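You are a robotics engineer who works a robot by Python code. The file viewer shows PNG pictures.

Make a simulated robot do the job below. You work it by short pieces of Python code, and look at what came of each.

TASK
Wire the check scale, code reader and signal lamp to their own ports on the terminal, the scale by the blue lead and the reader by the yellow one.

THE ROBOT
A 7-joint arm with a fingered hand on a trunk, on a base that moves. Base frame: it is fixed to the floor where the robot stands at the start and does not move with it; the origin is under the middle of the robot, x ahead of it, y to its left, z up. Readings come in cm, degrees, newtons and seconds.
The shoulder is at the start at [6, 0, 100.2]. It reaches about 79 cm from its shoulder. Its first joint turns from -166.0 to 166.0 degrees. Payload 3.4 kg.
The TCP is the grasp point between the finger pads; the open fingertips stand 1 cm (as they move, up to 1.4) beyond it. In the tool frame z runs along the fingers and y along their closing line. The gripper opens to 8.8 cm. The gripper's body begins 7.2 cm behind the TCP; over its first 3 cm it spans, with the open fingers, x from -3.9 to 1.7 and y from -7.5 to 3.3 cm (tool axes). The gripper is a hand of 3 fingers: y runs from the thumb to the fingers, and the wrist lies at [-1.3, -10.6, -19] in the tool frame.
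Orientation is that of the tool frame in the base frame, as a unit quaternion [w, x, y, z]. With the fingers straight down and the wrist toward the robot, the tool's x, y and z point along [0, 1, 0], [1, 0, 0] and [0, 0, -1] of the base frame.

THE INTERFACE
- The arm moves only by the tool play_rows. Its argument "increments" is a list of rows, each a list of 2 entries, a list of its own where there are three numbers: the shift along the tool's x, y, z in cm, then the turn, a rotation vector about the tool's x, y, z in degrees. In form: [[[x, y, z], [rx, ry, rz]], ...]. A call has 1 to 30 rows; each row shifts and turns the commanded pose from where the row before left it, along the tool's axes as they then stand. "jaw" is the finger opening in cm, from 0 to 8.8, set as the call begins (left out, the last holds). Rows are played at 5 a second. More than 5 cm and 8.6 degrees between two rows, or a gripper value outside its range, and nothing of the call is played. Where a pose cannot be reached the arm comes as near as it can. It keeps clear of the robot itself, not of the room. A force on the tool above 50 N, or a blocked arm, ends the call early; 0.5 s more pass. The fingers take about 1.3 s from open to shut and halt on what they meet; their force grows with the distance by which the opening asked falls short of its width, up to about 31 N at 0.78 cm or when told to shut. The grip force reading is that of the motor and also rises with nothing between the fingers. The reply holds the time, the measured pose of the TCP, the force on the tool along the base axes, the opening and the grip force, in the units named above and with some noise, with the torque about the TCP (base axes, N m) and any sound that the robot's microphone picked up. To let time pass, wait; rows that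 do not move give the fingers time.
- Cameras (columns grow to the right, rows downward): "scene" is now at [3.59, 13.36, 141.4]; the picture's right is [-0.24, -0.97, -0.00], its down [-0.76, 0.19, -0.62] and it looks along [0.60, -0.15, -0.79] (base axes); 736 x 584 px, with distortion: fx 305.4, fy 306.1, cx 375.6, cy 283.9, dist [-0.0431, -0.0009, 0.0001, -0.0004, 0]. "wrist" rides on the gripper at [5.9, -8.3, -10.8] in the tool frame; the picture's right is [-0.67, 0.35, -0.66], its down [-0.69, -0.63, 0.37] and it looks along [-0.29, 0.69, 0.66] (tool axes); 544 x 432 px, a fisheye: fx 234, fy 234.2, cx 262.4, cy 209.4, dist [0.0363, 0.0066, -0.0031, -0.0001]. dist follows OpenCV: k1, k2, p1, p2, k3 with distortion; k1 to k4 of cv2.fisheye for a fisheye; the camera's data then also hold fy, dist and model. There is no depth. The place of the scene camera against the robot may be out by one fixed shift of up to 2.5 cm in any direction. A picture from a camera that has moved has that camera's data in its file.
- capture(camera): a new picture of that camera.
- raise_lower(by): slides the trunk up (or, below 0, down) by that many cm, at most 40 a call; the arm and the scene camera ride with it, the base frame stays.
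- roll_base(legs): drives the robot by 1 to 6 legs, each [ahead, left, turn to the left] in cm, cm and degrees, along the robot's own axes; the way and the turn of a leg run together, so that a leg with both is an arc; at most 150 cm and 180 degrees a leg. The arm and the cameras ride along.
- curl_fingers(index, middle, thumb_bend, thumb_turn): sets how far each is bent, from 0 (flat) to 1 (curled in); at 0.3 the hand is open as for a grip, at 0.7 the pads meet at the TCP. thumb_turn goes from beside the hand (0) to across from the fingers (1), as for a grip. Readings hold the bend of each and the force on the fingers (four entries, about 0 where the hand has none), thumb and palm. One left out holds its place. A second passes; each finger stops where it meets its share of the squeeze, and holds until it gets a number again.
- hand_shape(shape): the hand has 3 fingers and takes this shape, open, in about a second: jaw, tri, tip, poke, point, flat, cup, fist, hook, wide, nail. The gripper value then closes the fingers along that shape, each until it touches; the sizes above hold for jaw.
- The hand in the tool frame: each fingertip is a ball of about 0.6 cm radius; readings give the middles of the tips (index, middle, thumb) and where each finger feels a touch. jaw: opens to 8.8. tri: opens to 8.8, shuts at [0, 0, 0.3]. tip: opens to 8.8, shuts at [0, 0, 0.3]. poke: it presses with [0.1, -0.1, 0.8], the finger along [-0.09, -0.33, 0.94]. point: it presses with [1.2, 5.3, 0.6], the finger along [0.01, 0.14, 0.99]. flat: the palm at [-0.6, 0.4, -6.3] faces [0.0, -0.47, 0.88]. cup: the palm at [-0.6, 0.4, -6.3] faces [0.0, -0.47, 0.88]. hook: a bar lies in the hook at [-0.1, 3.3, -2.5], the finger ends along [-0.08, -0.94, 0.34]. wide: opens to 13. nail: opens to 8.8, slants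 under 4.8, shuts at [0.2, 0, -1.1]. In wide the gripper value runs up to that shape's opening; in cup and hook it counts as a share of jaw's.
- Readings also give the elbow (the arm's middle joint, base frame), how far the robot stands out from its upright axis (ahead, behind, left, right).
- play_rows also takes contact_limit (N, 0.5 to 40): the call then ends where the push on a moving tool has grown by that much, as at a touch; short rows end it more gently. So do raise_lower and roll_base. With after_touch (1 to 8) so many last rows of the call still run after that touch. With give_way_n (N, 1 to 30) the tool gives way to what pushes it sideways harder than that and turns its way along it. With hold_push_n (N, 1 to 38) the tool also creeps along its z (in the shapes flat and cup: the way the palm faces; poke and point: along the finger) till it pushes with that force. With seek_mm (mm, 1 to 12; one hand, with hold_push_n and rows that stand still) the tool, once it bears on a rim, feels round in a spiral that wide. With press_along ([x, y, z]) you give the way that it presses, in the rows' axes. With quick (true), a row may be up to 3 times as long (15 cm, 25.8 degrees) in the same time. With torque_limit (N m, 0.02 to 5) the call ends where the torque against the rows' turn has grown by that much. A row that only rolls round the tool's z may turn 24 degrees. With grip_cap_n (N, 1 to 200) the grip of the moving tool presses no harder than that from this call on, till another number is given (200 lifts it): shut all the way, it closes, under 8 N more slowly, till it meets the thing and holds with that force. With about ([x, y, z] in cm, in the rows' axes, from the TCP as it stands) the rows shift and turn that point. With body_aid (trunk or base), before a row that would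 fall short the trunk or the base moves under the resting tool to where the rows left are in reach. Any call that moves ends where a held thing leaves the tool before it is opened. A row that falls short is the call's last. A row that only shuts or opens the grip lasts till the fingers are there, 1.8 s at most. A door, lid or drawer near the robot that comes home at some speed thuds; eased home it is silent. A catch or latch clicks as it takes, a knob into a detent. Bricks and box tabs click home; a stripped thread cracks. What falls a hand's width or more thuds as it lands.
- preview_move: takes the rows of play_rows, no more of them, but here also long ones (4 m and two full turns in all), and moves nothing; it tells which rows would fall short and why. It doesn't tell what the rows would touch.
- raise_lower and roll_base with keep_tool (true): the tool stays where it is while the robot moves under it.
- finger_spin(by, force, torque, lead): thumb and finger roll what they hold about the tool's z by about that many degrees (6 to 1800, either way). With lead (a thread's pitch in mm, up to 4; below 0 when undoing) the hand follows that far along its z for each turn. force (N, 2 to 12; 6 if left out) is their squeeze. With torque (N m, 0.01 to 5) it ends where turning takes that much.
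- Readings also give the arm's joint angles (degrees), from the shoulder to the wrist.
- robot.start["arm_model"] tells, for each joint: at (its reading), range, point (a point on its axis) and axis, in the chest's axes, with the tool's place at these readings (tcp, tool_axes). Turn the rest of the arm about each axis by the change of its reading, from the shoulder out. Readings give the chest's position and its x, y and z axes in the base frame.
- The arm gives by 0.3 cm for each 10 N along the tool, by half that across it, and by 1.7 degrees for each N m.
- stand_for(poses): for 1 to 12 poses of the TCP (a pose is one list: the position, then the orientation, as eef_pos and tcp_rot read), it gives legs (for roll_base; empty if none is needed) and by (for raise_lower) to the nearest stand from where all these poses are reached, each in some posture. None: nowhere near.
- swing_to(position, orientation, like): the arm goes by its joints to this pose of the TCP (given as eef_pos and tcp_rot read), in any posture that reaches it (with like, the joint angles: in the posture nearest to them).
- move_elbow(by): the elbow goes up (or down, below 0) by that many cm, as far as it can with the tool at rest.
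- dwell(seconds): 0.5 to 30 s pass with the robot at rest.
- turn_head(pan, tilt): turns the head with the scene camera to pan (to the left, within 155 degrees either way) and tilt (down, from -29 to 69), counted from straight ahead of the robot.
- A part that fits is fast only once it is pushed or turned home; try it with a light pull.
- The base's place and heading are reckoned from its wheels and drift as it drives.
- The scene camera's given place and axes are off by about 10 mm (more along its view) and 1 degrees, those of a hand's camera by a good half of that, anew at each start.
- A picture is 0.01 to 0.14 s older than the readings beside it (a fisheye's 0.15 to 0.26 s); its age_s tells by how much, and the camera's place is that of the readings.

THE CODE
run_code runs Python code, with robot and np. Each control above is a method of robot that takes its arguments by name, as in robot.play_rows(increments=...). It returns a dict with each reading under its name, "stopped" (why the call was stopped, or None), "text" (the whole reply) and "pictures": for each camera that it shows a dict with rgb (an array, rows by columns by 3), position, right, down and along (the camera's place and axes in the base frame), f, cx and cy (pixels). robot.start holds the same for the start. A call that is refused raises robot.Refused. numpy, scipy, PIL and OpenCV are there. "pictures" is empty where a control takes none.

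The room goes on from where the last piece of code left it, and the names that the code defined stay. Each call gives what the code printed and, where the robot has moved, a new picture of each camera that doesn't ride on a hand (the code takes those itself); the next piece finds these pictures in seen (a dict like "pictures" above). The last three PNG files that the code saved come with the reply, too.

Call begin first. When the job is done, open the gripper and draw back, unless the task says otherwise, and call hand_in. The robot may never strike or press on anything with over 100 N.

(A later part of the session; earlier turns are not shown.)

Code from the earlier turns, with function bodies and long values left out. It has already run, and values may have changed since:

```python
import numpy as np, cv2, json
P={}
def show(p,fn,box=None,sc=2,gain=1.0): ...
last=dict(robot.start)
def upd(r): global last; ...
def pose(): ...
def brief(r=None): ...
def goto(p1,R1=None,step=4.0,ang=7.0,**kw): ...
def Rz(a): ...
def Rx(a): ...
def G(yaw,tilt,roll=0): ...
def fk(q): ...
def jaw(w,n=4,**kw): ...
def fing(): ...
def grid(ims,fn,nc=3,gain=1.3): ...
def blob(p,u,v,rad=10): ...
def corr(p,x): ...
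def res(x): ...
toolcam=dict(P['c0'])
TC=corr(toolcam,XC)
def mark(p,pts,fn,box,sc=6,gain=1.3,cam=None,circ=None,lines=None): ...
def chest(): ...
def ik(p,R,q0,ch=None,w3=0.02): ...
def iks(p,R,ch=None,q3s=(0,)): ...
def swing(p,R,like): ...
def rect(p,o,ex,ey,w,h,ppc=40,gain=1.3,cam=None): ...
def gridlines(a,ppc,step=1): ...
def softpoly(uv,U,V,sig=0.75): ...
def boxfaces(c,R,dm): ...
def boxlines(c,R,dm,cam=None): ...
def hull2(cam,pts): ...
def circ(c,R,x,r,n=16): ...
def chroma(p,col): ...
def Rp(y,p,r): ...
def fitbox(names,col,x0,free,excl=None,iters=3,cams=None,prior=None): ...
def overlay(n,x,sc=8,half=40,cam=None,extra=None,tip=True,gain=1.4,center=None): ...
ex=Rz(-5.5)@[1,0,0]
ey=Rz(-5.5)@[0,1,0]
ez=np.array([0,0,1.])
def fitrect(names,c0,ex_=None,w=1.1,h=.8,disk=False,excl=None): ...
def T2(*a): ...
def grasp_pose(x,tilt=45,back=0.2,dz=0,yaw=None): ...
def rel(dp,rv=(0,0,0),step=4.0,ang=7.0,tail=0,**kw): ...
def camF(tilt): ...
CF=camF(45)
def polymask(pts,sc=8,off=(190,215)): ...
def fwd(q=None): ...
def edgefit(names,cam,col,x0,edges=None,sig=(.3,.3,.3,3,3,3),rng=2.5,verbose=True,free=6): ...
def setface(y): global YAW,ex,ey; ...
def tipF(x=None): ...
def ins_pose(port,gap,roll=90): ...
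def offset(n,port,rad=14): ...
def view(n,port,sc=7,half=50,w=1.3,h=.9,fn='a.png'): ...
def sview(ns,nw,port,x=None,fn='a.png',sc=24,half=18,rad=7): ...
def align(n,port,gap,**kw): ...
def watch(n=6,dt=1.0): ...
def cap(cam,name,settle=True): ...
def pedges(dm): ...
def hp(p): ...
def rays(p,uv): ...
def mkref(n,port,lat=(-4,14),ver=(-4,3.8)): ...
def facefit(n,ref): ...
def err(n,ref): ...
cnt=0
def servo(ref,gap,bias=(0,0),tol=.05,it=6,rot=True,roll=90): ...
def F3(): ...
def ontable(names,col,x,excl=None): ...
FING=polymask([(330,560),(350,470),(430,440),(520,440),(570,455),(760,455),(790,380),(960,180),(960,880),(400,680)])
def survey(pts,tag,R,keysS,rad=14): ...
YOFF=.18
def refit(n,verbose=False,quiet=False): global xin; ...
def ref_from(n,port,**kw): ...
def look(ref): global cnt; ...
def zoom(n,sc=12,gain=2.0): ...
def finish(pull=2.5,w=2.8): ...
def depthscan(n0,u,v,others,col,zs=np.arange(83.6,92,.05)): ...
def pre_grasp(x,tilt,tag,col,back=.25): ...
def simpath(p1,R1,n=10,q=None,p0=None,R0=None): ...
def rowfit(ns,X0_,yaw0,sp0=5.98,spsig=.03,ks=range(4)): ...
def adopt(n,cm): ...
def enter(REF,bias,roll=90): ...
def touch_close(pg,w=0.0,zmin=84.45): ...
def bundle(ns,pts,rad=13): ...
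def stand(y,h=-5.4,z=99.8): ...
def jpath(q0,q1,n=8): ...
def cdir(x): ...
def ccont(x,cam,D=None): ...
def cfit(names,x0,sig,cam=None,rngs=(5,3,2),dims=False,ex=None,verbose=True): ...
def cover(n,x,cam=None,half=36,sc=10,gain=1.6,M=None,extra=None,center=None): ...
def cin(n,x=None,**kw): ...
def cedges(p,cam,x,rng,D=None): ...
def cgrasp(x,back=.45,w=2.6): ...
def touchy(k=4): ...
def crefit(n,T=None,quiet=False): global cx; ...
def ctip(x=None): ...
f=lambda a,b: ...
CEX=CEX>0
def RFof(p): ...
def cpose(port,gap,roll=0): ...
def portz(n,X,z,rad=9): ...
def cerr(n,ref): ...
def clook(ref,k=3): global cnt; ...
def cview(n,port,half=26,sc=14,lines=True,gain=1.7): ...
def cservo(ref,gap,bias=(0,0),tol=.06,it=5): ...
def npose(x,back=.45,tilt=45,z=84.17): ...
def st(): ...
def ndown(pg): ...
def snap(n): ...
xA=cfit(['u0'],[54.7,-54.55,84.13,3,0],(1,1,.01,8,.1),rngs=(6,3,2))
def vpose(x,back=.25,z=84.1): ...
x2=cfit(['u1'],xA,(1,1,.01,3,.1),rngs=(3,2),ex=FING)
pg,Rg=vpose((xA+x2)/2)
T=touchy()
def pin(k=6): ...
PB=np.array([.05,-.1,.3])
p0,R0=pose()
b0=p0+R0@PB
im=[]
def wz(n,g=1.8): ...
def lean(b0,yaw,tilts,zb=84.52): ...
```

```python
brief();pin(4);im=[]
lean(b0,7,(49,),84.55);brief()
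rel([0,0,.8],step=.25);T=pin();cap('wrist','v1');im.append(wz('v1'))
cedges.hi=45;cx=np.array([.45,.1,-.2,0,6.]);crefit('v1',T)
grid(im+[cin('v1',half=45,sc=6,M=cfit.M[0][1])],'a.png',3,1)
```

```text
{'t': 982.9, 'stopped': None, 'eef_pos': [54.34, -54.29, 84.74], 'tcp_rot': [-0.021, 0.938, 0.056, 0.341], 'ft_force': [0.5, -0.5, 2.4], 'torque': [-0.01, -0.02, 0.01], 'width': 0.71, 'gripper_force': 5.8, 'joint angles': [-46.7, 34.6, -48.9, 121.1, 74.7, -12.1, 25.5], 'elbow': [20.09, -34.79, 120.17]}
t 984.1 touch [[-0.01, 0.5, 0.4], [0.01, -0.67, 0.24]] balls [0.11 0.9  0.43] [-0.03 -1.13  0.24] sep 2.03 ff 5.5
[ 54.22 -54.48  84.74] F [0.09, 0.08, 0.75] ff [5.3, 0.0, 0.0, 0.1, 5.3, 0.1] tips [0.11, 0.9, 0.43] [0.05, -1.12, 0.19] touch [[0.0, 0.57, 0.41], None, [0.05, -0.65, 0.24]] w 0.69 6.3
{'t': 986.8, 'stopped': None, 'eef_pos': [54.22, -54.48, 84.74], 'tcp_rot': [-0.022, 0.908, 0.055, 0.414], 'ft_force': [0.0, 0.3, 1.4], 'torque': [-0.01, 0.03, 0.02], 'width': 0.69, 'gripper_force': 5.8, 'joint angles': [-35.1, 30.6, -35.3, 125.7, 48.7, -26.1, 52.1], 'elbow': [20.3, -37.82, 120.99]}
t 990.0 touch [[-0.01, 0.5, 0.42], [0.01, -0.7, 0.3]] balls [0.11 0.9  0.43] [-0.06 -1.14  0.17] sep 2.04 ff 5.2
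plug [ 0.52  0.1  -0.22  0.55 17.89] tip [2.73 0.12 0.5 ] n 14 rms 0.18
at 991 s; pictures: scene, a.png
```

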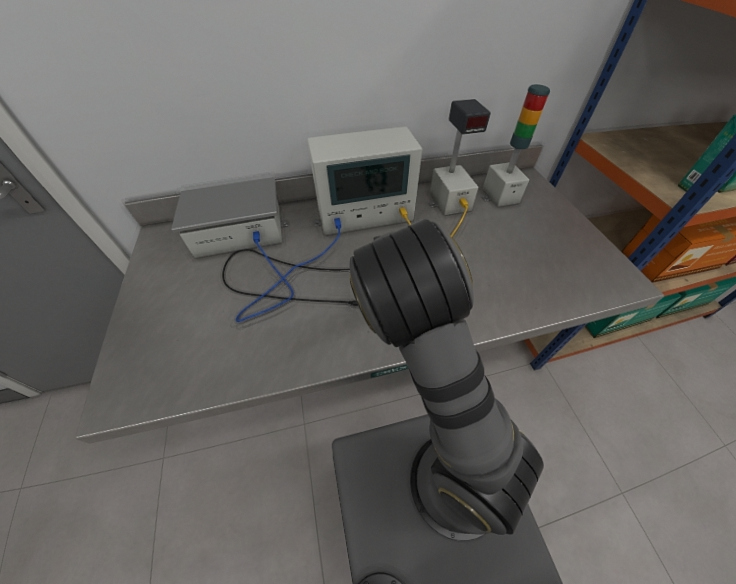

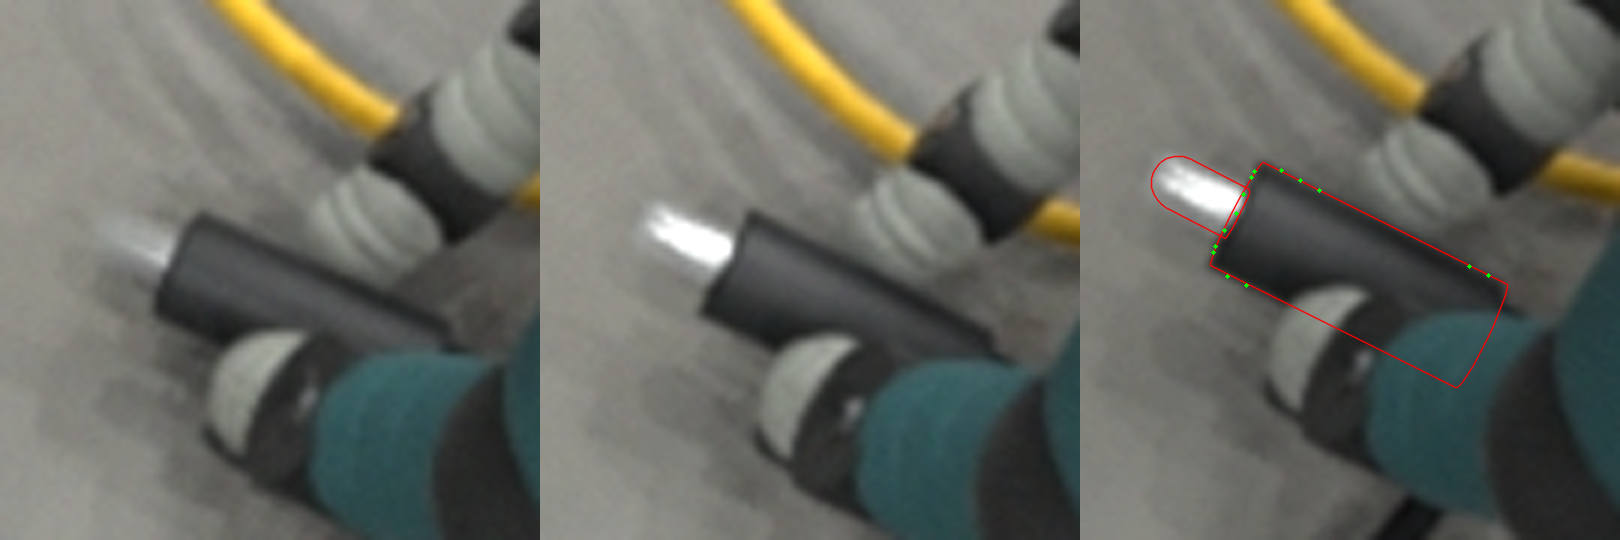

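```python
im=[]
lean(b0,5,(50,),84.5);lean(b0,5,(58,),84.42);brief()
upd(robot.dwell(seconds=1))
rel([0,0,1.0],step=.25);T=pin();cap('wrist','v2')
crefit('v2',T)
grid(im+[cin('v2',half=45,sc=6,M=cfit.M[0][1])],'a.png',3,1)
```

```text
[ 54.4  -54.22  84.7 ] F [0.42, -0.3, 1.26] ff [5.8, 0.0, 0.0, 0.0, 5.1, 0.1] tips [0.11, 0.9, 0.43] [-0.02, -1.05, 0.25] touch [[0.0, 0.51, 0.41], None, [-0.05, -0.64, 0.32]] w 0.85 5.8
[ 54.15 -54.25  84.62] F [1.07, -0.46, 2.76] ff [5.8, 0.0, 0.0, 0.0, 5.2, 0.1] tips [0.11, 0.9, 0.43] [0.18, -1.1, 0.23] touch [[0.0, 0.5, 0.48], None, [0.01, -0.73, 0.31]] w 0.85 6.1
{'t': 995.3, 'stopped': None, 'eef_pos': [54.15, -54.25, 84.62], 'tcp_rot': [-0.024, 0.874, 0.037, 0.485], 'ft_force': [1.7, -0.2, 3.5], 'torque': [-0.04, 0.0, 0.01], 'width': 0.85, 'gripper_force': 5.9, 'joint angles': [-31.4, 32.9, -30.0, 128.4, 41.0, -37.9, 67.5], 'elbow': [21.52, -38.06, 119.86]}
t 999.5 touch [[0.01, 0.5, 0.39], [-0.02, -0.71, 0.29]] balls [0.11 0.9  0.43] [ 0.15 -1.12  0.14] sep 2.02 ff 2.6
plug [ 0.65  0.11 -0.22  3.35 14.08] tip [2.9  0.24 0.35] n 15 rms 0.33
at 1000 s; pictures: scene, a.png
```

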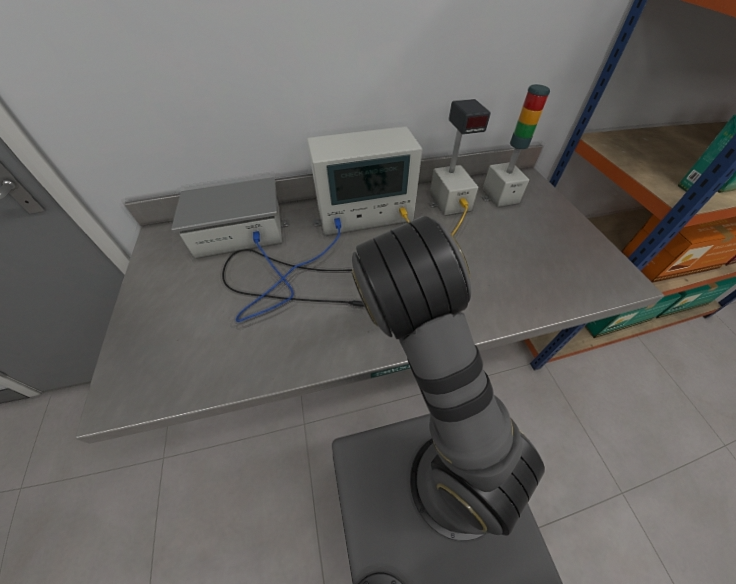

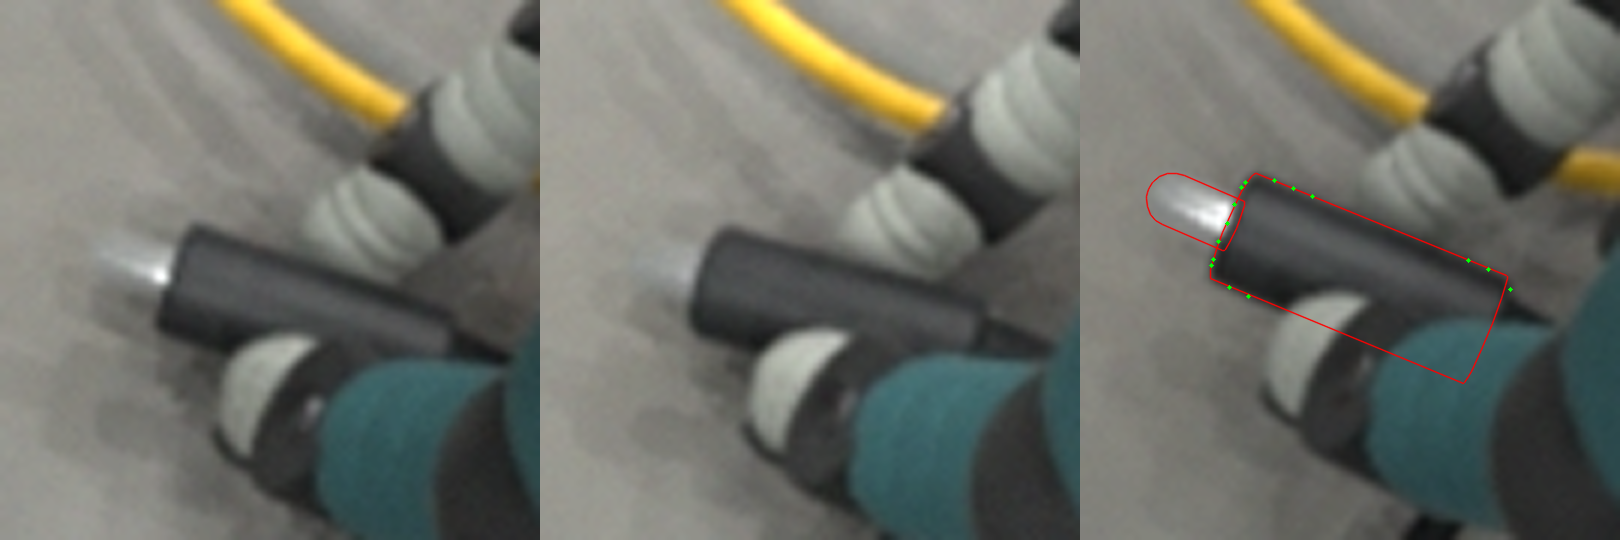

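```python
im=[]
lean(b0,5,(58,),84.45)
jaw(0,6,grip_cap_n=1.5);st();jaw(0,4);st();cap('wrist','v3');im.append(wz('v3'))
jaw(0,5,grip_cap_n=10);st()
rel([0,0,1.0],step=.25);T=pin();cap('wrist','v4')
cx[3]=0;cx[4]=8;crefit('v4',T)
grid(im+[cin('v4',half=45,sc=6,M=cfit.M[0][1])],'a.png',3,1)
```

```text
[ 54.31 -54.28  84.6 ] F [0.11, 0.18, 0.49] ff [2.3, 0.0, 0.0, 0.0, 2.3, 0.0] tips [0.11, 0.9, 0.43] [0.0, -1.25, 0.2] touch [[0.12, 0.5, 0.39], None, [-0.03, -0.69, 0.3]] w 0.92 2.5
[ 54.31 -54.28  84.59] F [0.21, -0.06, 0.39] ff [1.4, 0.1, 0.0, 0.0, 1.2, 0.0] tips [0.11, 0.9, 0.43] [0.17, -1.33, 0.24] touch [[0.03, 0.5, 0.37], None, [-0.01, -0.71, 0.28]] w 0.84 1.1
[ 54.31 -54.28  84.59] F [0.07, -0.1, -0.12] ff [1.4, 0.1, 0.0, 0.0, 1.4, 0.0] tips [0.11, 0.9, 0.43] [0.17, -1.33, 0.24] touch [[0.03, 0.44, 0.38], None, [-0.09, -0.64, 0.36]] w 0.83 1.5
[ 54.31 -54.28  84.6 ] F [-0.27, -0.01, 0.32] ff [3.8, 0.0, 0.0, 0.1, 3.9, 0.1] tips [0.05, 0.82, 0.36] [-0.01, -1.22, 0.33] touch [[0.0, 0.37, 0.39], None, [0.06, -0.88, 0.29]] w 0.76 4.1
t 1009.9 touch [[0.02, 0.43, 0.34], [0.01, -0.75, 0.29]] balls [0.05 0.82 0.36] [ 0.16 -1.16  0.23] sep 1.98 ff 3.8
plug [ 0.61  0.16 -0.23  1.1  -3.42] tip [ 2.93  0.21 -0.36] n 14 rms 0.11
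at 1010 s; pictures: scene, a.png
```

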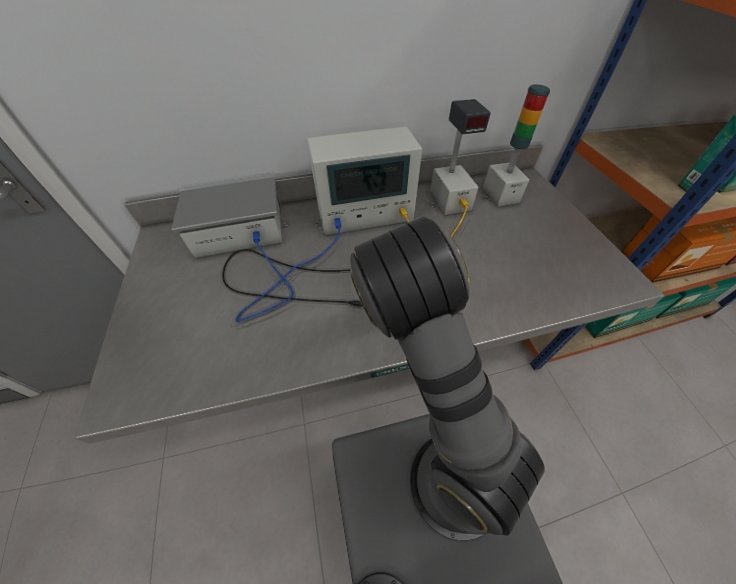

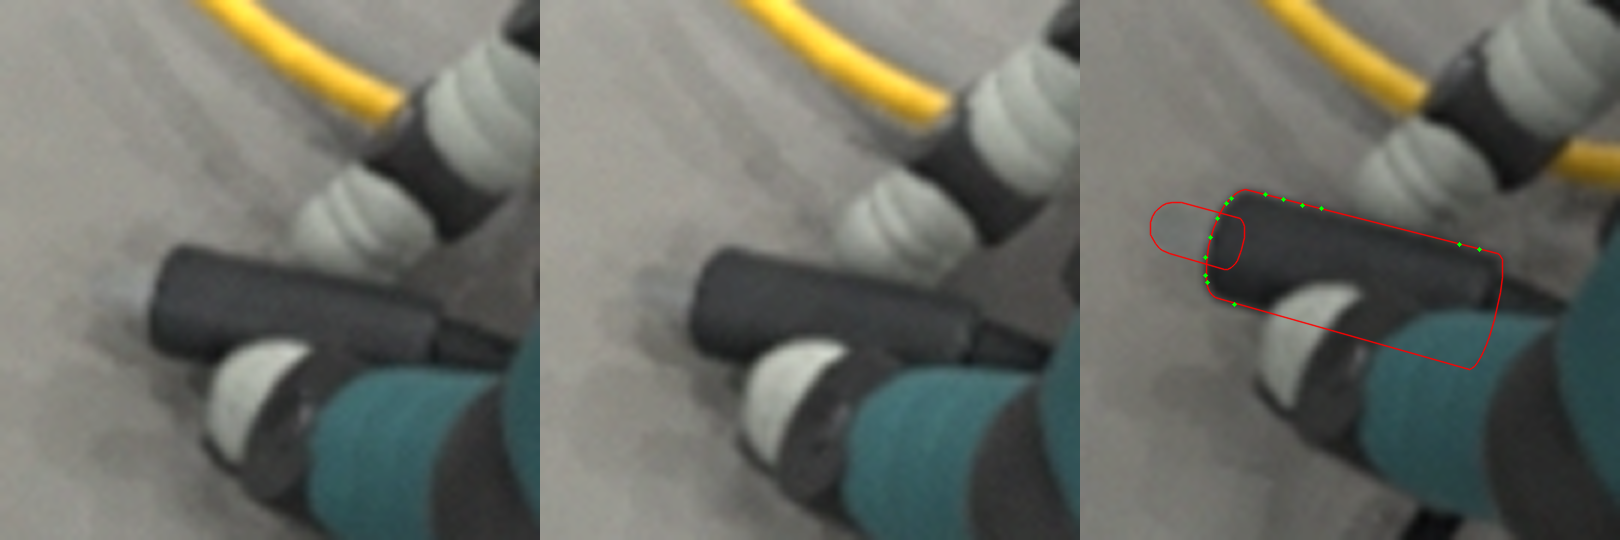

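```python
XP=np.array([68.25,-53.22,88.63])
rel([0,1,2.5],step=.8,contact_limit=3)
pi_,Ri=cpose(XP,5);goto(pi_+ey*4+ez*0,Ri,step=1.2,ang=4,contact_limit=3);cap('wrist','w0');brief()
pi_,Ri=cpose(XP,3);goto(pi_-ey*1+ez*3,Ri,step=1.2,ang=4,contact_limit=3);cap('wrist','w1')
pi_,Ri=cpose(XP,1.7);goto(pi_,Ri,step=1,ang=4,contact_limit=3);T=pin(4);cap('wrist','w2');crefit('w2',T);brief()
row,cm=rowfit(['w0','w1','w2'],XP+ey*5.98,-5.15,ks=(0,1));print(row[:3]-Rz(row[3])[:,1]*row[4])
XP=portz('w2',XP,88.63);print(XP)
REF=mkref('w2',XP,lat=(-8,9),ver=(-3.5,3.6));e=cerr('w2',REF)
grid([cview('w2',XP,half=38,sc=10),cview('w2',XP,half=38,sc=10,lines=False)],'a.png',2,1)
```

```text
{'t': 1016.1, 'stopped': None, 'eef_pos': [60.55, -48.81, 88.89], 'tcp_rot': [0.023, 0.909, -0.05, 0.413], 'ft_force': [-0.5, 0.0, -0.2], 'torque': [0.0, -0.02, 0.03], 'width': 0.81, 'gripper_force': 4.8, 'joint angles': [-38.0, 35.9, -27.7, 101.6, 110.8, -37.7, 1.6], 'elbow': [21.58, -35.66, 118.92]}
t 1022.6 touch [[0.1, 0.5, 0.38], [0.01, -0.73, 0.35]] balls [0.05 0.82 0.36] [-0.02 -1.21  0.3 ] sep 2.03 ff 3.8
plug [ 0.6   0.13 -0.31  1.34 -3.85] tip [ 2.92  0.18 -0.47] n 16 rms 0.34
{'t': 1023.1, 'stopped': None, 'eef_pos': [63.57, -53.02, 88.85], 'tcp_rot': [0.023, 0.912, -0.05, 0.407], 'ft_force': [-0.6, 0.6, 0.1], 'torque': [0.01, -0.03, 0.0], 'width': 0.81, 'gripper_force': 4.6, 'joint angles': [-31.0, 40.7, -28.2, 94.0, 114.0, -33.0, -5.3], 'elbow': [23.85, -36.81, 117.16]}
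row [ 68.7  -47.15  88.75  -5.41   5.98] 6 0.19
[ 0.03  0.02  0.   -0.01  0.02 -0.01]
[ 68.13708314 -53.10179897  88.75128275]
[ 68.26601981 -53.19731777  88.63      ]
ref px 5077
w2 cam corr [0. 0. 0. 0. 0. 0.] rms 0.0 | port-tip [1.75 0.06 0.1 ] | plug yaw,pitch [ 0.2 -0.7]
at 1023 s; pictures: scene, a.png
```

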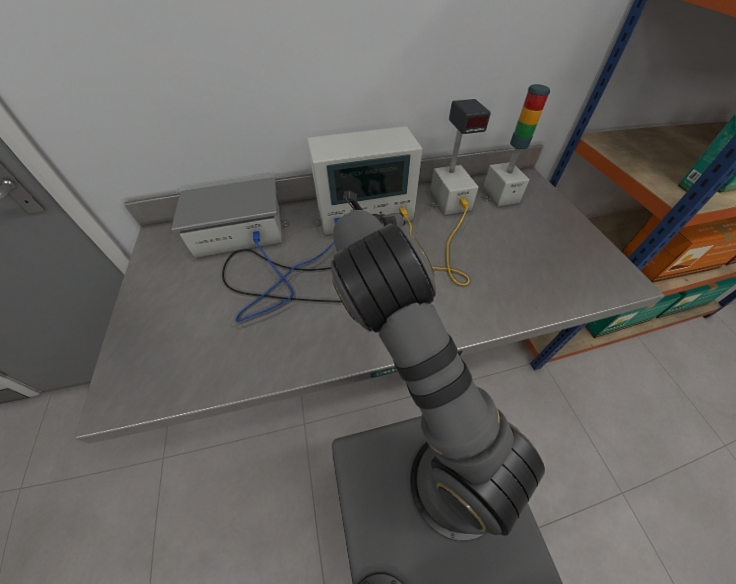

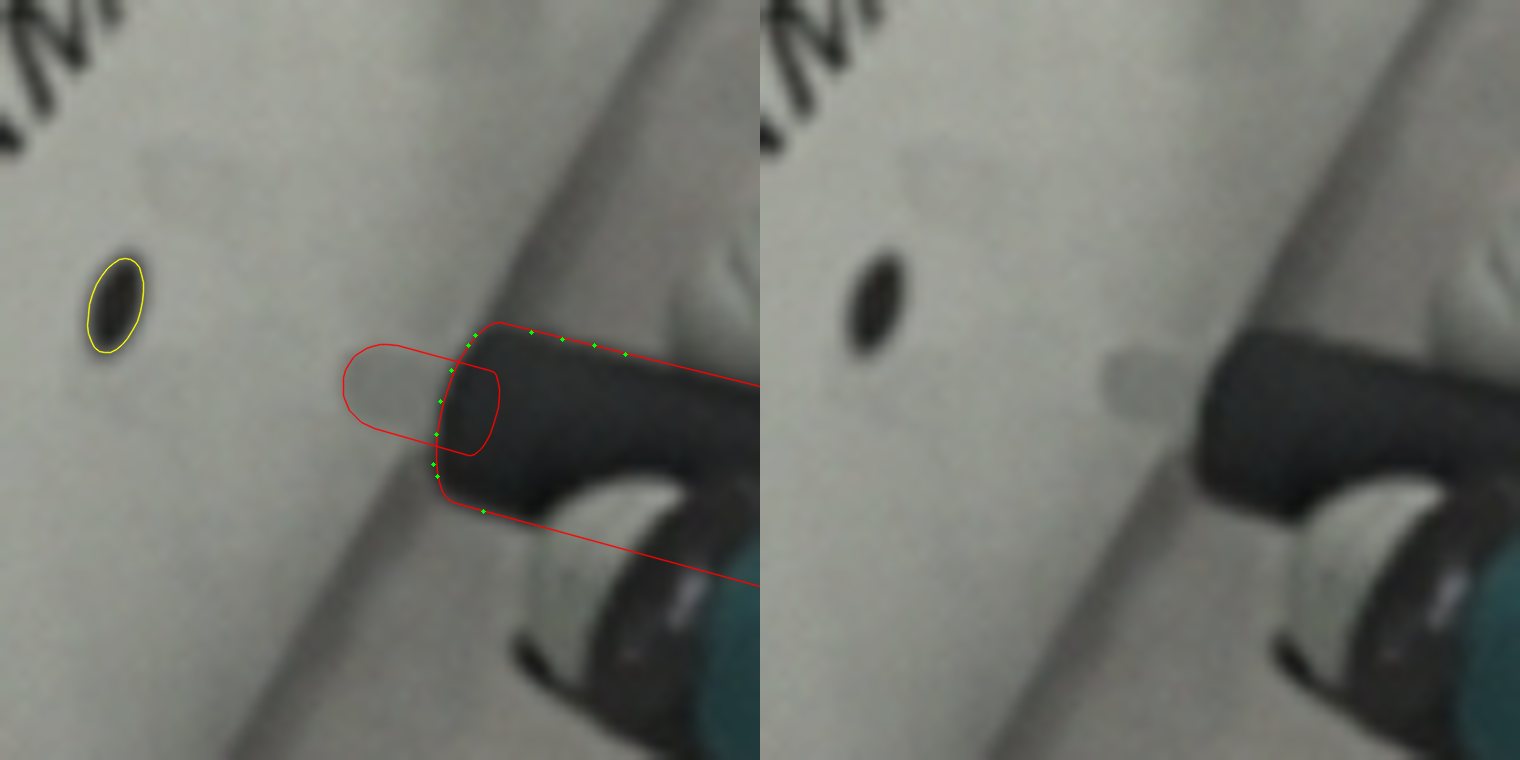

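```python
ks=['r0','r1']+['g%d'%i for i in range(30,45)]
A=[]
for k in ks:
    r=P[k]['r'];t=r.get('touch');ft=np.array(r['fingertips'])
    if t and t[0] and t[2]: A.append([-(t[0][1]+t[2][1])/2,-(ft[0,1]+ft[2,1])/2+YOFF,t[0][1]-t[2][1],r['eef_pos'][2]])
A=np.array(A);print(A.round(2));print(A.mean(0))
print(TC['position'],toolcam['position'])
```

```text
[[8.000e-02 3.100e-01 1.300e+00 8.954e+01]
 [7.000e-02 3.100e-01 1.280e+00 8.829e+01]
 [1.200e-01 3.400e-01 1.230e+00 8.811e+01]
 [1.200e-01 3.400e-01 1.280e+00 8.826e+01]
 [1.700e-01 3.600e-01 1.320e+00 8.837e+01]
 [1.600e-01 3.600e-01 1.350e+00 8.838e+01]
 [1.200e-01 3.600e-01 1.340e+00 8.828e+01]
 [1.200e-01 3.600e-01 1.310e+00 8.810e+01]
 [1.600e-01 3.600e-01 1.300e+00 8.814e+01]
 [1.600e-01 3.000e-01 1.230e+00 8.809e+01]
 [4.000e-02 3.100e-01 1.230e+00 8.829e+01]
 [8.000e-02 3.100e-01 1.380e+00 8.825e+01]
 [2.000e-02 3.100e-01 1.380e+00 8.825e+01]
 [6.000e-02 3.100e-01 1.240e+00 8.827e+01]
 [1.200e-01 3.400e-01 1.350e+00 8.832e+01]
 [6.000e-02 2.900e-01 1.310e+00 8.837e+01]
 [5.000e-02 3.100e-01 1.400e+00 8.835e+01]]
[ 0.10029412  0.32676471  1.30764706 88.33294118]
[  5.9309572   -7.34592024 -10.37519932] [  5.91143806  -8.31588319 -10.76670275]
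at 1023 s; pictures: none, as the robot has not moved
```

```python
CD=[2.67,.57,.92,.27];TOFF=.22
def crefit(n,T=None,quiet=False):
    global cx
    if T is not None: crefit.y=-(T[0,1]+T[1,1])/2+TOFF
    y=crefit.y;x=cx.copy();los=x[:3]-CF['position'];x[:3]+=los*(y-x[1])/los[1]
    cedges.table=False
    x1=cfit([n],x,(.4,.02,.4,1.5,5),cam=CF,rngs=(4,2.5),ex=CEX,verbose=False);x1[1]=y;x1[3]=.5*x1[3]
    cx=cfit([n],x1,(.3,.02,.3,1.0,5),cam=CF,rngs=(2,1.5),ex=CEX,verbose=False)
    if not quiet: print('plug',cx.round(2),'tip',ctip().round(2),'n',len(cfit.M[0][1]),'rms',round(cfit.rms,2))
    return cx
def clook(ref,k=3):
    global cnt;cnt+=1;n='g%d'%cnt;T=touchy(k);y=-(T[0,1]+T[1,1])/2+TOFF;crefit.y=.5*crefit.y+.5*y
    cap('wrist',n);crefit(n,quiet=True);e=cerr(n,ref);F=np.array(last['mean force']);ft=np.array(last['fingertips'])
    print('   plug',cx.round(2),'n',len(cfit.M[0][1]),'ty',round(y,2),'sep',round(ft[0,1]-ft[2,1],2),'F',np.round([F@ex,F@ey,F[2]],1),'grip',last['finger forces'][0],last.get('heard') or '');return n,e
crefit('w2',T);XP=portz('w2',XP,88.75);print(XP)
REF=mkref('w2',XP,lat=(-8,9),ver=(-3.5,3.6));e=cerr('w2',REF)
rel(e-ex*.7,step=.3,contact_limit=2)
n,ok=cservo(REF,.3);print(ok);a=[cview(n,XP),cview(n,XP,lines=False)];grid(a,'a.png',2,1)
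```

```text
plug [ 0.49  0.35  0.04  0.74 -4.37] tip [ 2.74  0.38 -0.13] n 16 rms 0.33
[ 68.18647123 -53.11417117  88.75      ]
ref px 5093
w2 cam corr [0. 0. 0. 0. 0. 0.] rms 0.0 | port-tip [ 1.86 -0.06 -0.1 ] | plug yaw,pitch [-0.4 -1.2]
g48 cam corr [ 0.04 -0.01 -0.01 -0.02 -0.04  0.02] rms 0.016 | port-tip [ 0.7  0.  -0.1] | plug yaw,pitch [-0.6 -0.8]
   plug [ 0.49  0.35  0.04  0.48 -3.98] n 15 ty 0.35 sep 2.03 F [ 0.1  0.2 -0.6] grip 3.8 
g49 cam corr [ 0.05 -0.04 -0.02 -0.04 -0.01  0.03] rms 0.017 | port-tip [ 0.31  0.   -0.01] | plug yaw,pitch [-0.7 -0.9]
   plug [ 0.49  0.34  0.04  0.44 -4.12] n 16 ty 0.32 sep 2.03 F [ 0.4 -0.5  0. ] grip 3.8 
True
at 1029 s; pictures: scene, a.png
```

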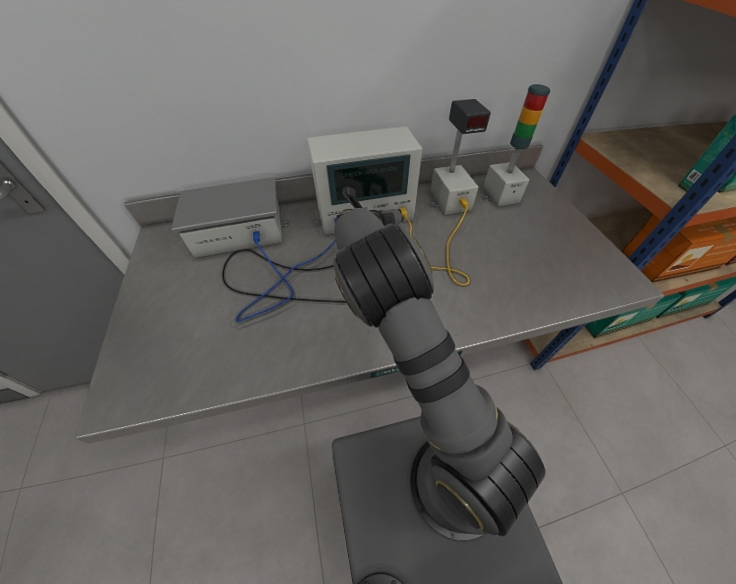

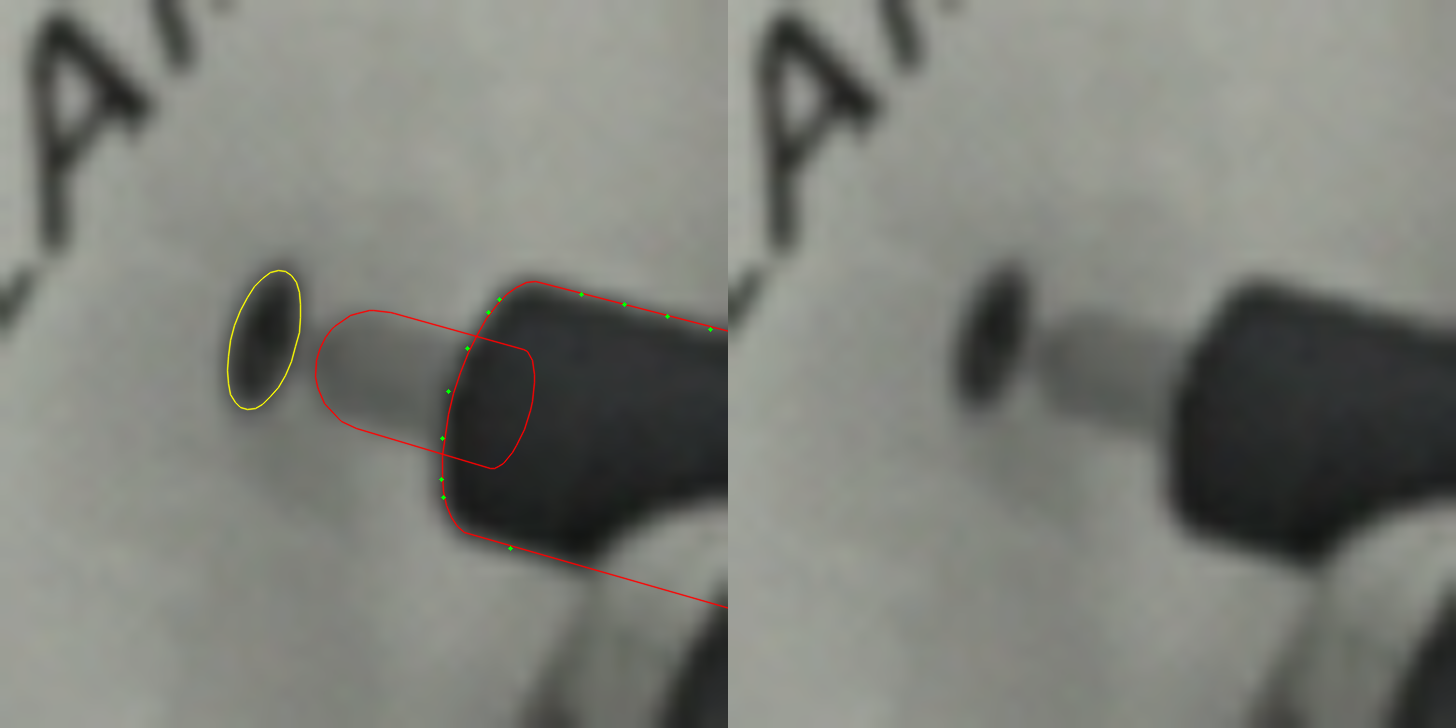

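```python
r=rel(ex*.75,step=.06,contact_limit=1.5);print(r['ft_force']);st()
if last.get('touch'):
    n2,e=clook(REF,2);grid([cview(n2,XP),cview(n2,XP,lines=False)],'a.png',2,1)
```

```text
STOP stopped in row 9: the force on the tool changed by as much as was asked; the commanded pose now lies on the row's line, as far along as the tool got
[0.3, -0.2, 0.2]
[ 65.57 -53.15  88.68] F None ff [4.0, 0.0, 0.0, 0.1, 3.8, 0.0] tips [0.05, 0.82, 0.36] [-0.02, -1.21, 0.3] touch [[0.01, 0.52, 0.36], None, [-0.03, -0.64, 0.37]] w 0.81 4.4
g50 cam corr [-0.01 -0.04  0.04 -0.06 -0.02  0.02] rms 0.02 | port-tip [-0.01 -0.03 -0.08] | plug yaw,pitch [-0.8 -0.1]
   plug [ 0.46  0.34  0.03  0.29 -3.36] n 15 ty 0.32 sep 2.04 F [-0.4 -0.5  0.1] grip 3.6
at 1032 s; pictures: scene, a.png
```

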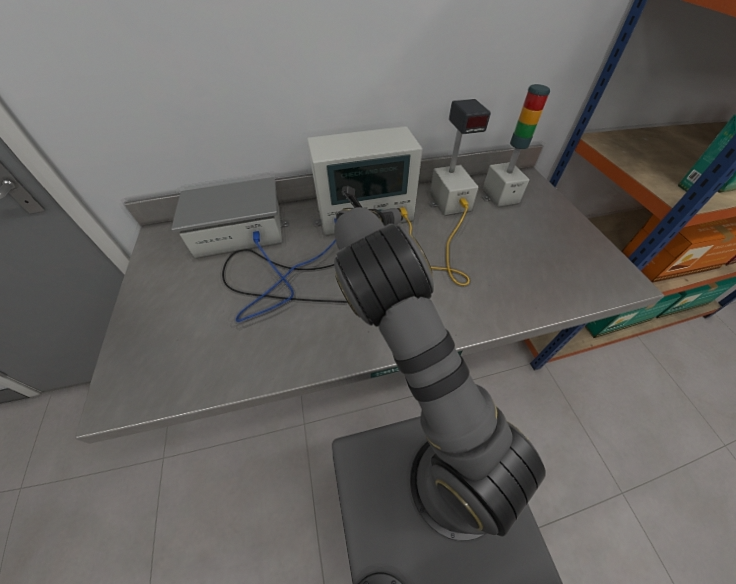

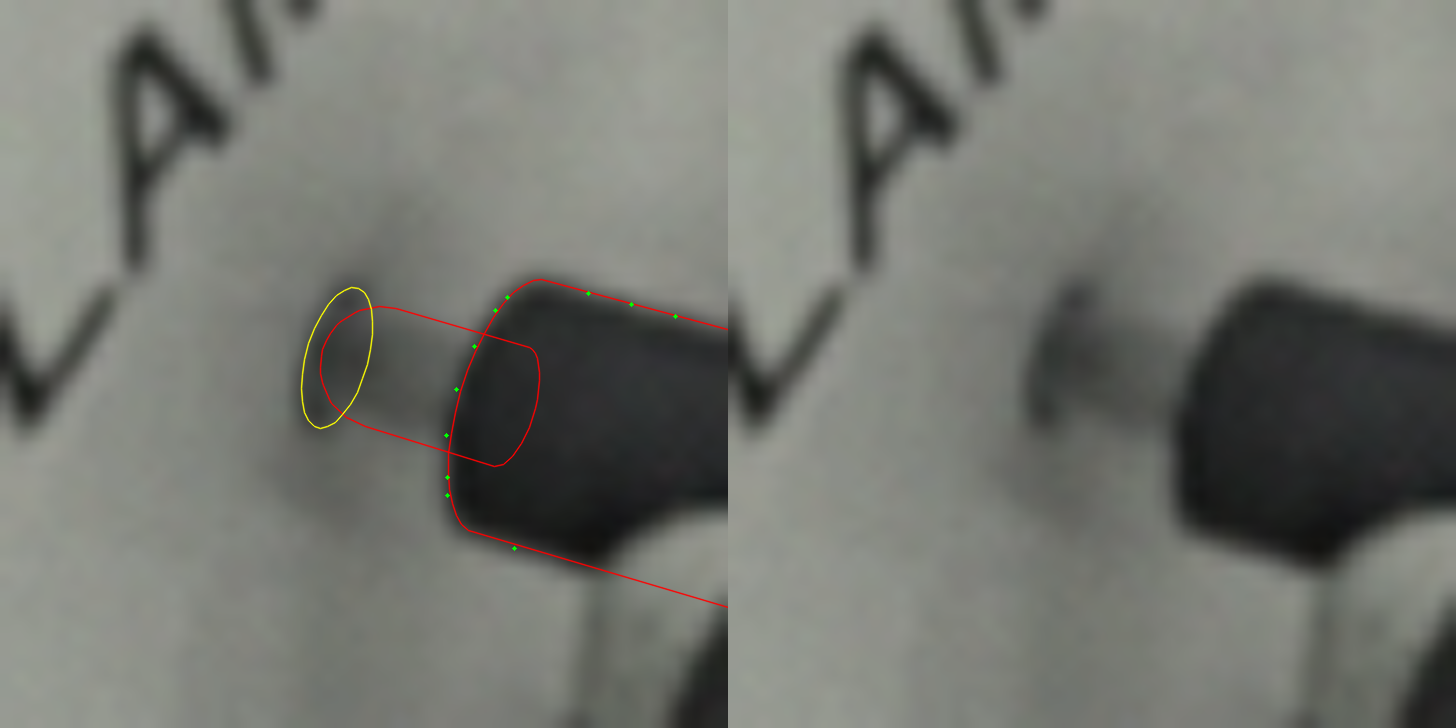

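```python
rel(-ez*.08-ey*.03,tail=1)
def creep(n,step=.08,lim=2.5):
    for i in range(n):
        r=rel(ex*step,tail=2);F=F3();print(round(float(pose()[0]@ex),2),F,last['finger forces'][0],r.get('heard') or '')
        if r['stopped'] or -F[0]>lim or r.get('heard'): break
creep(7)
if last.get('touch'):
    n2,e=clook(REF,2);grid([cview(n2,XP),cview(n2,XP,lines=False)],'a.png',2,1)
```

```text
69.91 [-1.   0.4  0.2] 3.0 
69.95 [-2.3  0.1  0.6] 3.4 
70.05 [-2.2  0.1  0. ] 8.8 
70.04 [-2.1 -0.1 -0.2] 7.6 
70.14 [-4.1  0.  -0.4] 8.4 
g51 cam corr [-0.01 -0.11  0.02  0.01 -0.04  0.01] rms 0.021 | port-tip [-0.15  0.1   0.09] | plug yaw,pitch [-0.7 -2.4]
   plug [ 0.36  0.29 -0.    0.39 -5.59] n 13 ty 0.26 sep 1.92 F [-4.1 -0.1  0.3] grip 8.3
at 1038 s; pictures: scene, a.png
```

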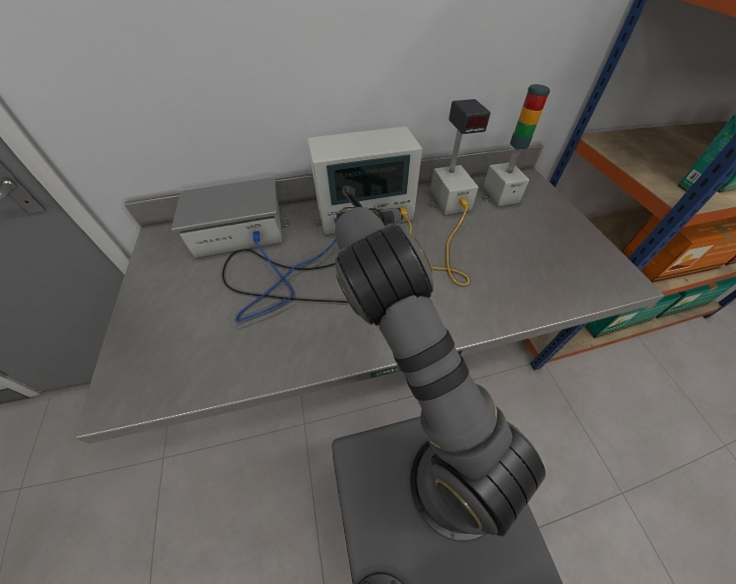

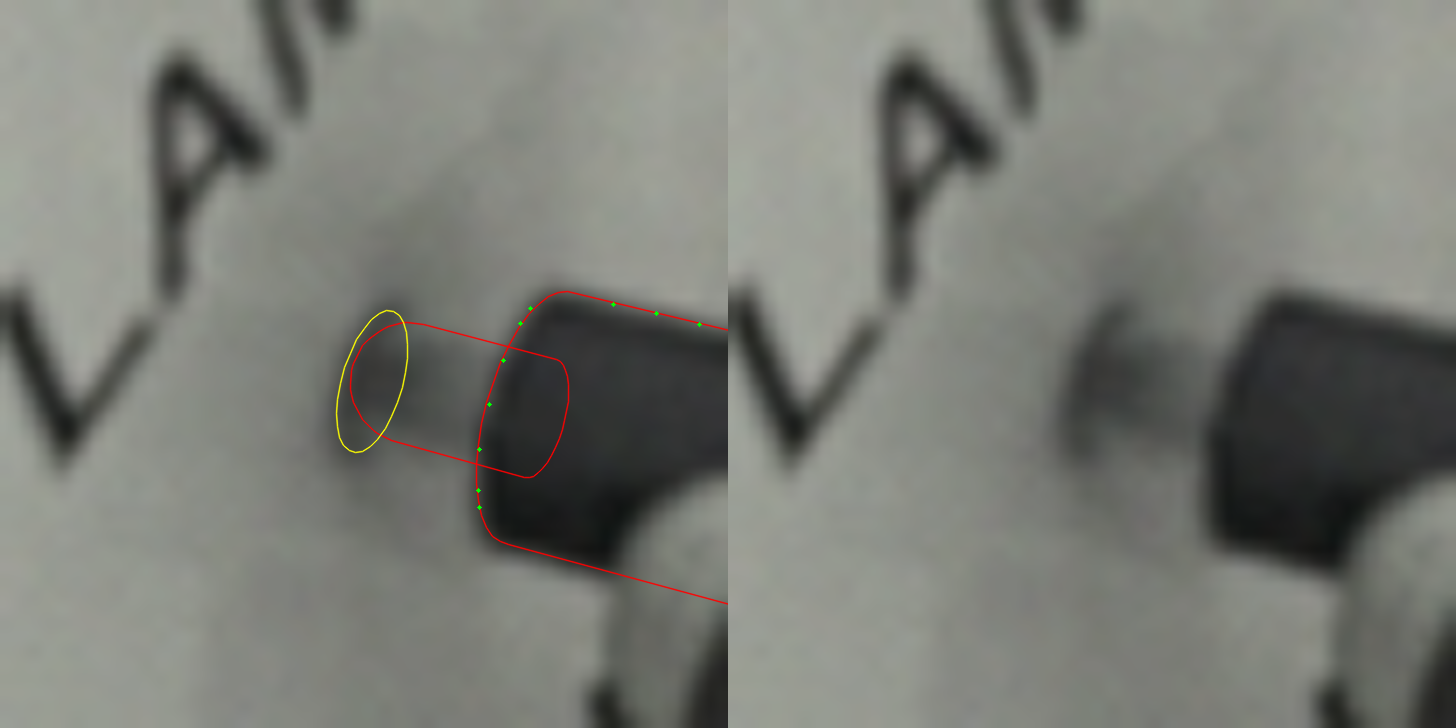

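```python
jaw(0,3,grip_cap_n=14);st()
creep(7,step=.1,lim=6.3)
if last.get('touch'):
    n3,e=clook(REF,2);grid([cview(n2,XP,lines=False),cview(n3,XP,lines=False)],'a.png',2,1);st()
```

```text
[ 65.66 -53.1   88.75] F [-3.66, -0.43, 0.06] ff [11.6, 0.0, 0.0, 0.1, 10.9, 0.0] tips [0.12, 0.81, 0.29] [0.01, -0.82, 0.08] touch [[0.01, 0.45, 0.45], None, [-0.06, -0.63, 0.38]] w 0.62 13.7
70.28 [-4.3  0.3  1.2] 11.4 
70.28 [-5.6  0.1  0.3] 11.7 
70.32 [-7.6 -0.3  0.9] 12.1 
g52 cam corr [ 0.   -0.07 -0.03  0.1   0.05 -0.02] rms 0.021 | port-tip [-0.23  0.17  0.19] | plug yaw,pitch [-0.9 -0.5]
   plug [ 0.32  0.24 -0.21  0.32 -3.79] n 13 ty 0.19 sep 1.62 F [-7.5  0.4  0.8] grip 10.9 
[ 65.82 -53.23  88.82] F [-7.43, 1.06, 0.84] ff [10.9, 0.0, 0.0, 0.0, 11.9, 0.0] tips [0.1, 0.75, 0.33] [0.08, -0.87, 0.23] touch [[0.07, 0.51, 0.38], None, [-0.07, -0.6, 0.32]] w 0.64 14.4
at 1042 s; pictures: scene, a.png
```

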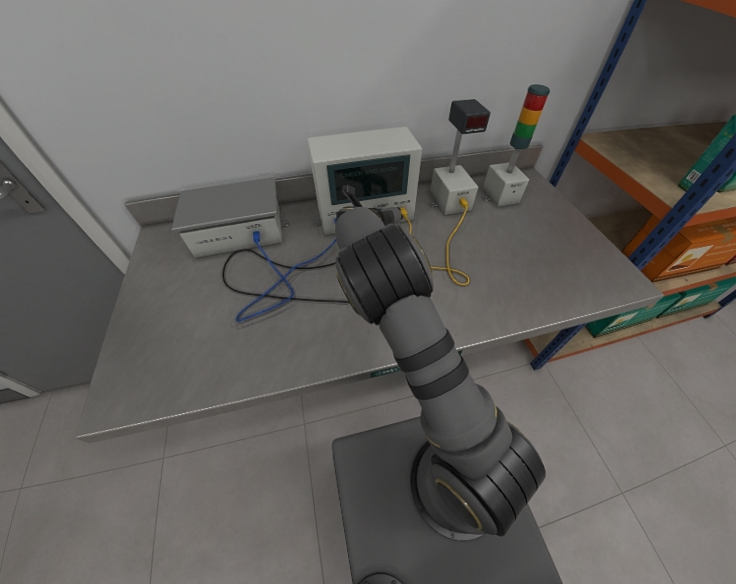

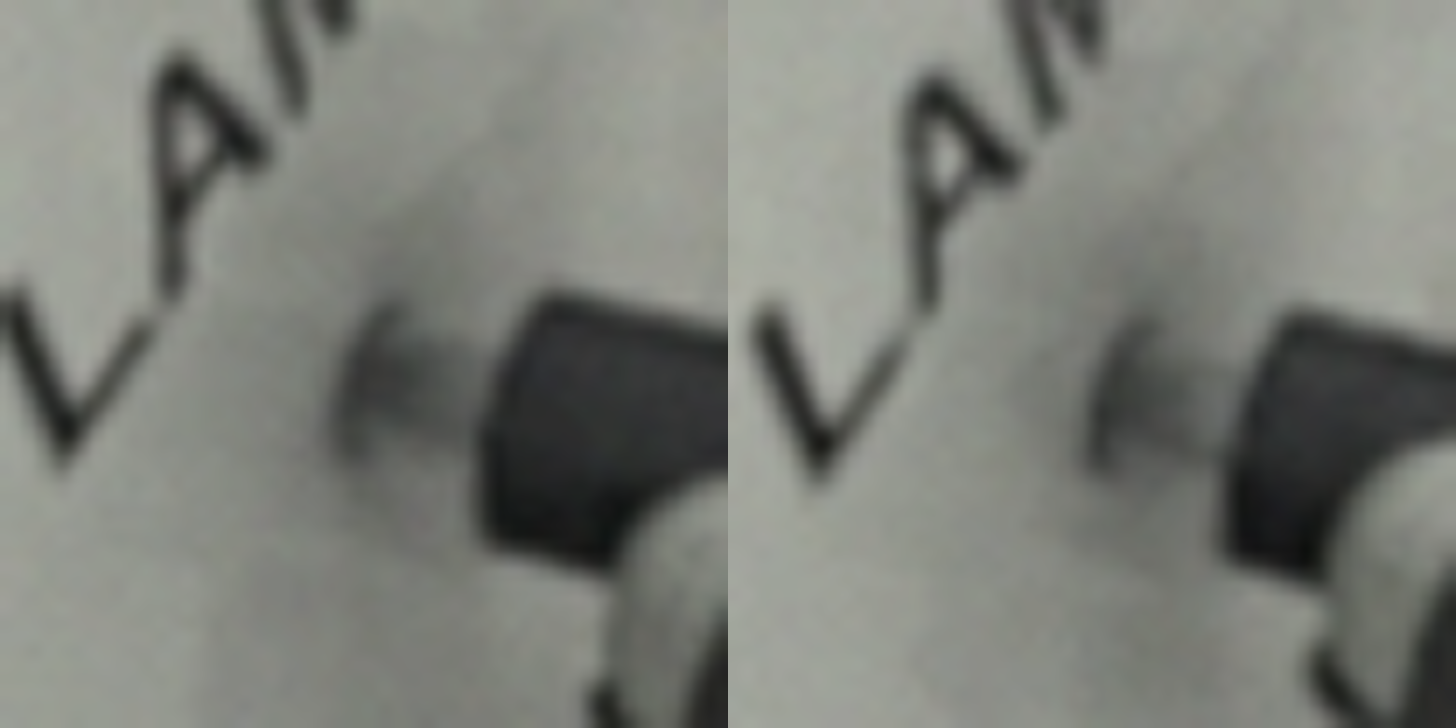

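```python
rel(-ex*.65,step=.15);jaw(0,4,grip_cap_n=10);upd(robot.dwell(seconds=1));T=pin(8);crefit.y=-(T[0,1]+T[1,1])/2+TOFF
n,e=clook(REF);grid([cview(n,XP,half=36,sc=10),cview(n,XP,half=36,sc=10,lines=False)],'a.png',2,1)
```

```text
STOP stopped in row 5: the held thing left the tool; the commanded pose is now the measured one
t 1052.0 touch nan balls [0.17 0.19 0.26] [-0.25 -0.58  0.35] sep 0.77 ff 0.0
Traceback (most recent call last):
  File "code143", line 1, in <module>
    rel(-ex*.65,step=.15);jaw(0,4,grip_cap_n=10);upd(robot.dwell(seconds=1));T=pin(8);crefit.y=-(T[0,1]+T[1,1])/2+TOFF
                                                                                                 ~^^^^^
IndexError: invalid index to scalar variable.
at 1052 s; pictures: scene
```

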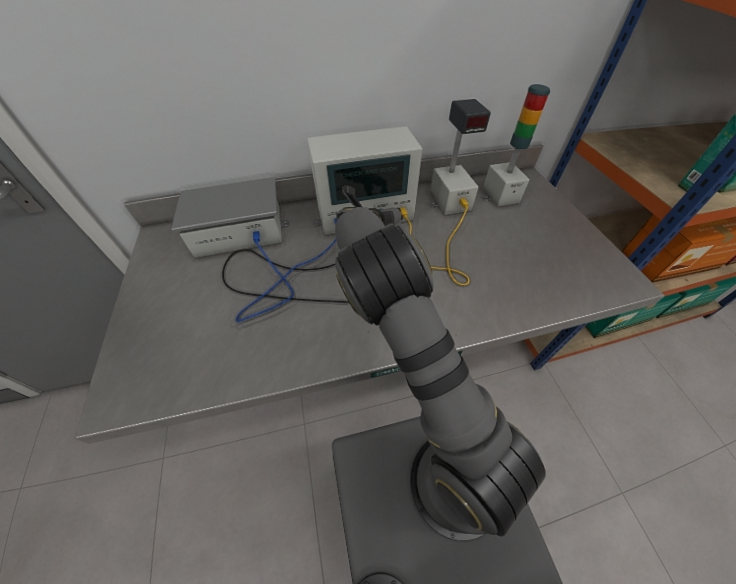

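```python
cap('wrist','x0');show(P['x0'],'a.png',None,2,1.3)
```

```text
at 1053 s; pictures: scene, a.png
```

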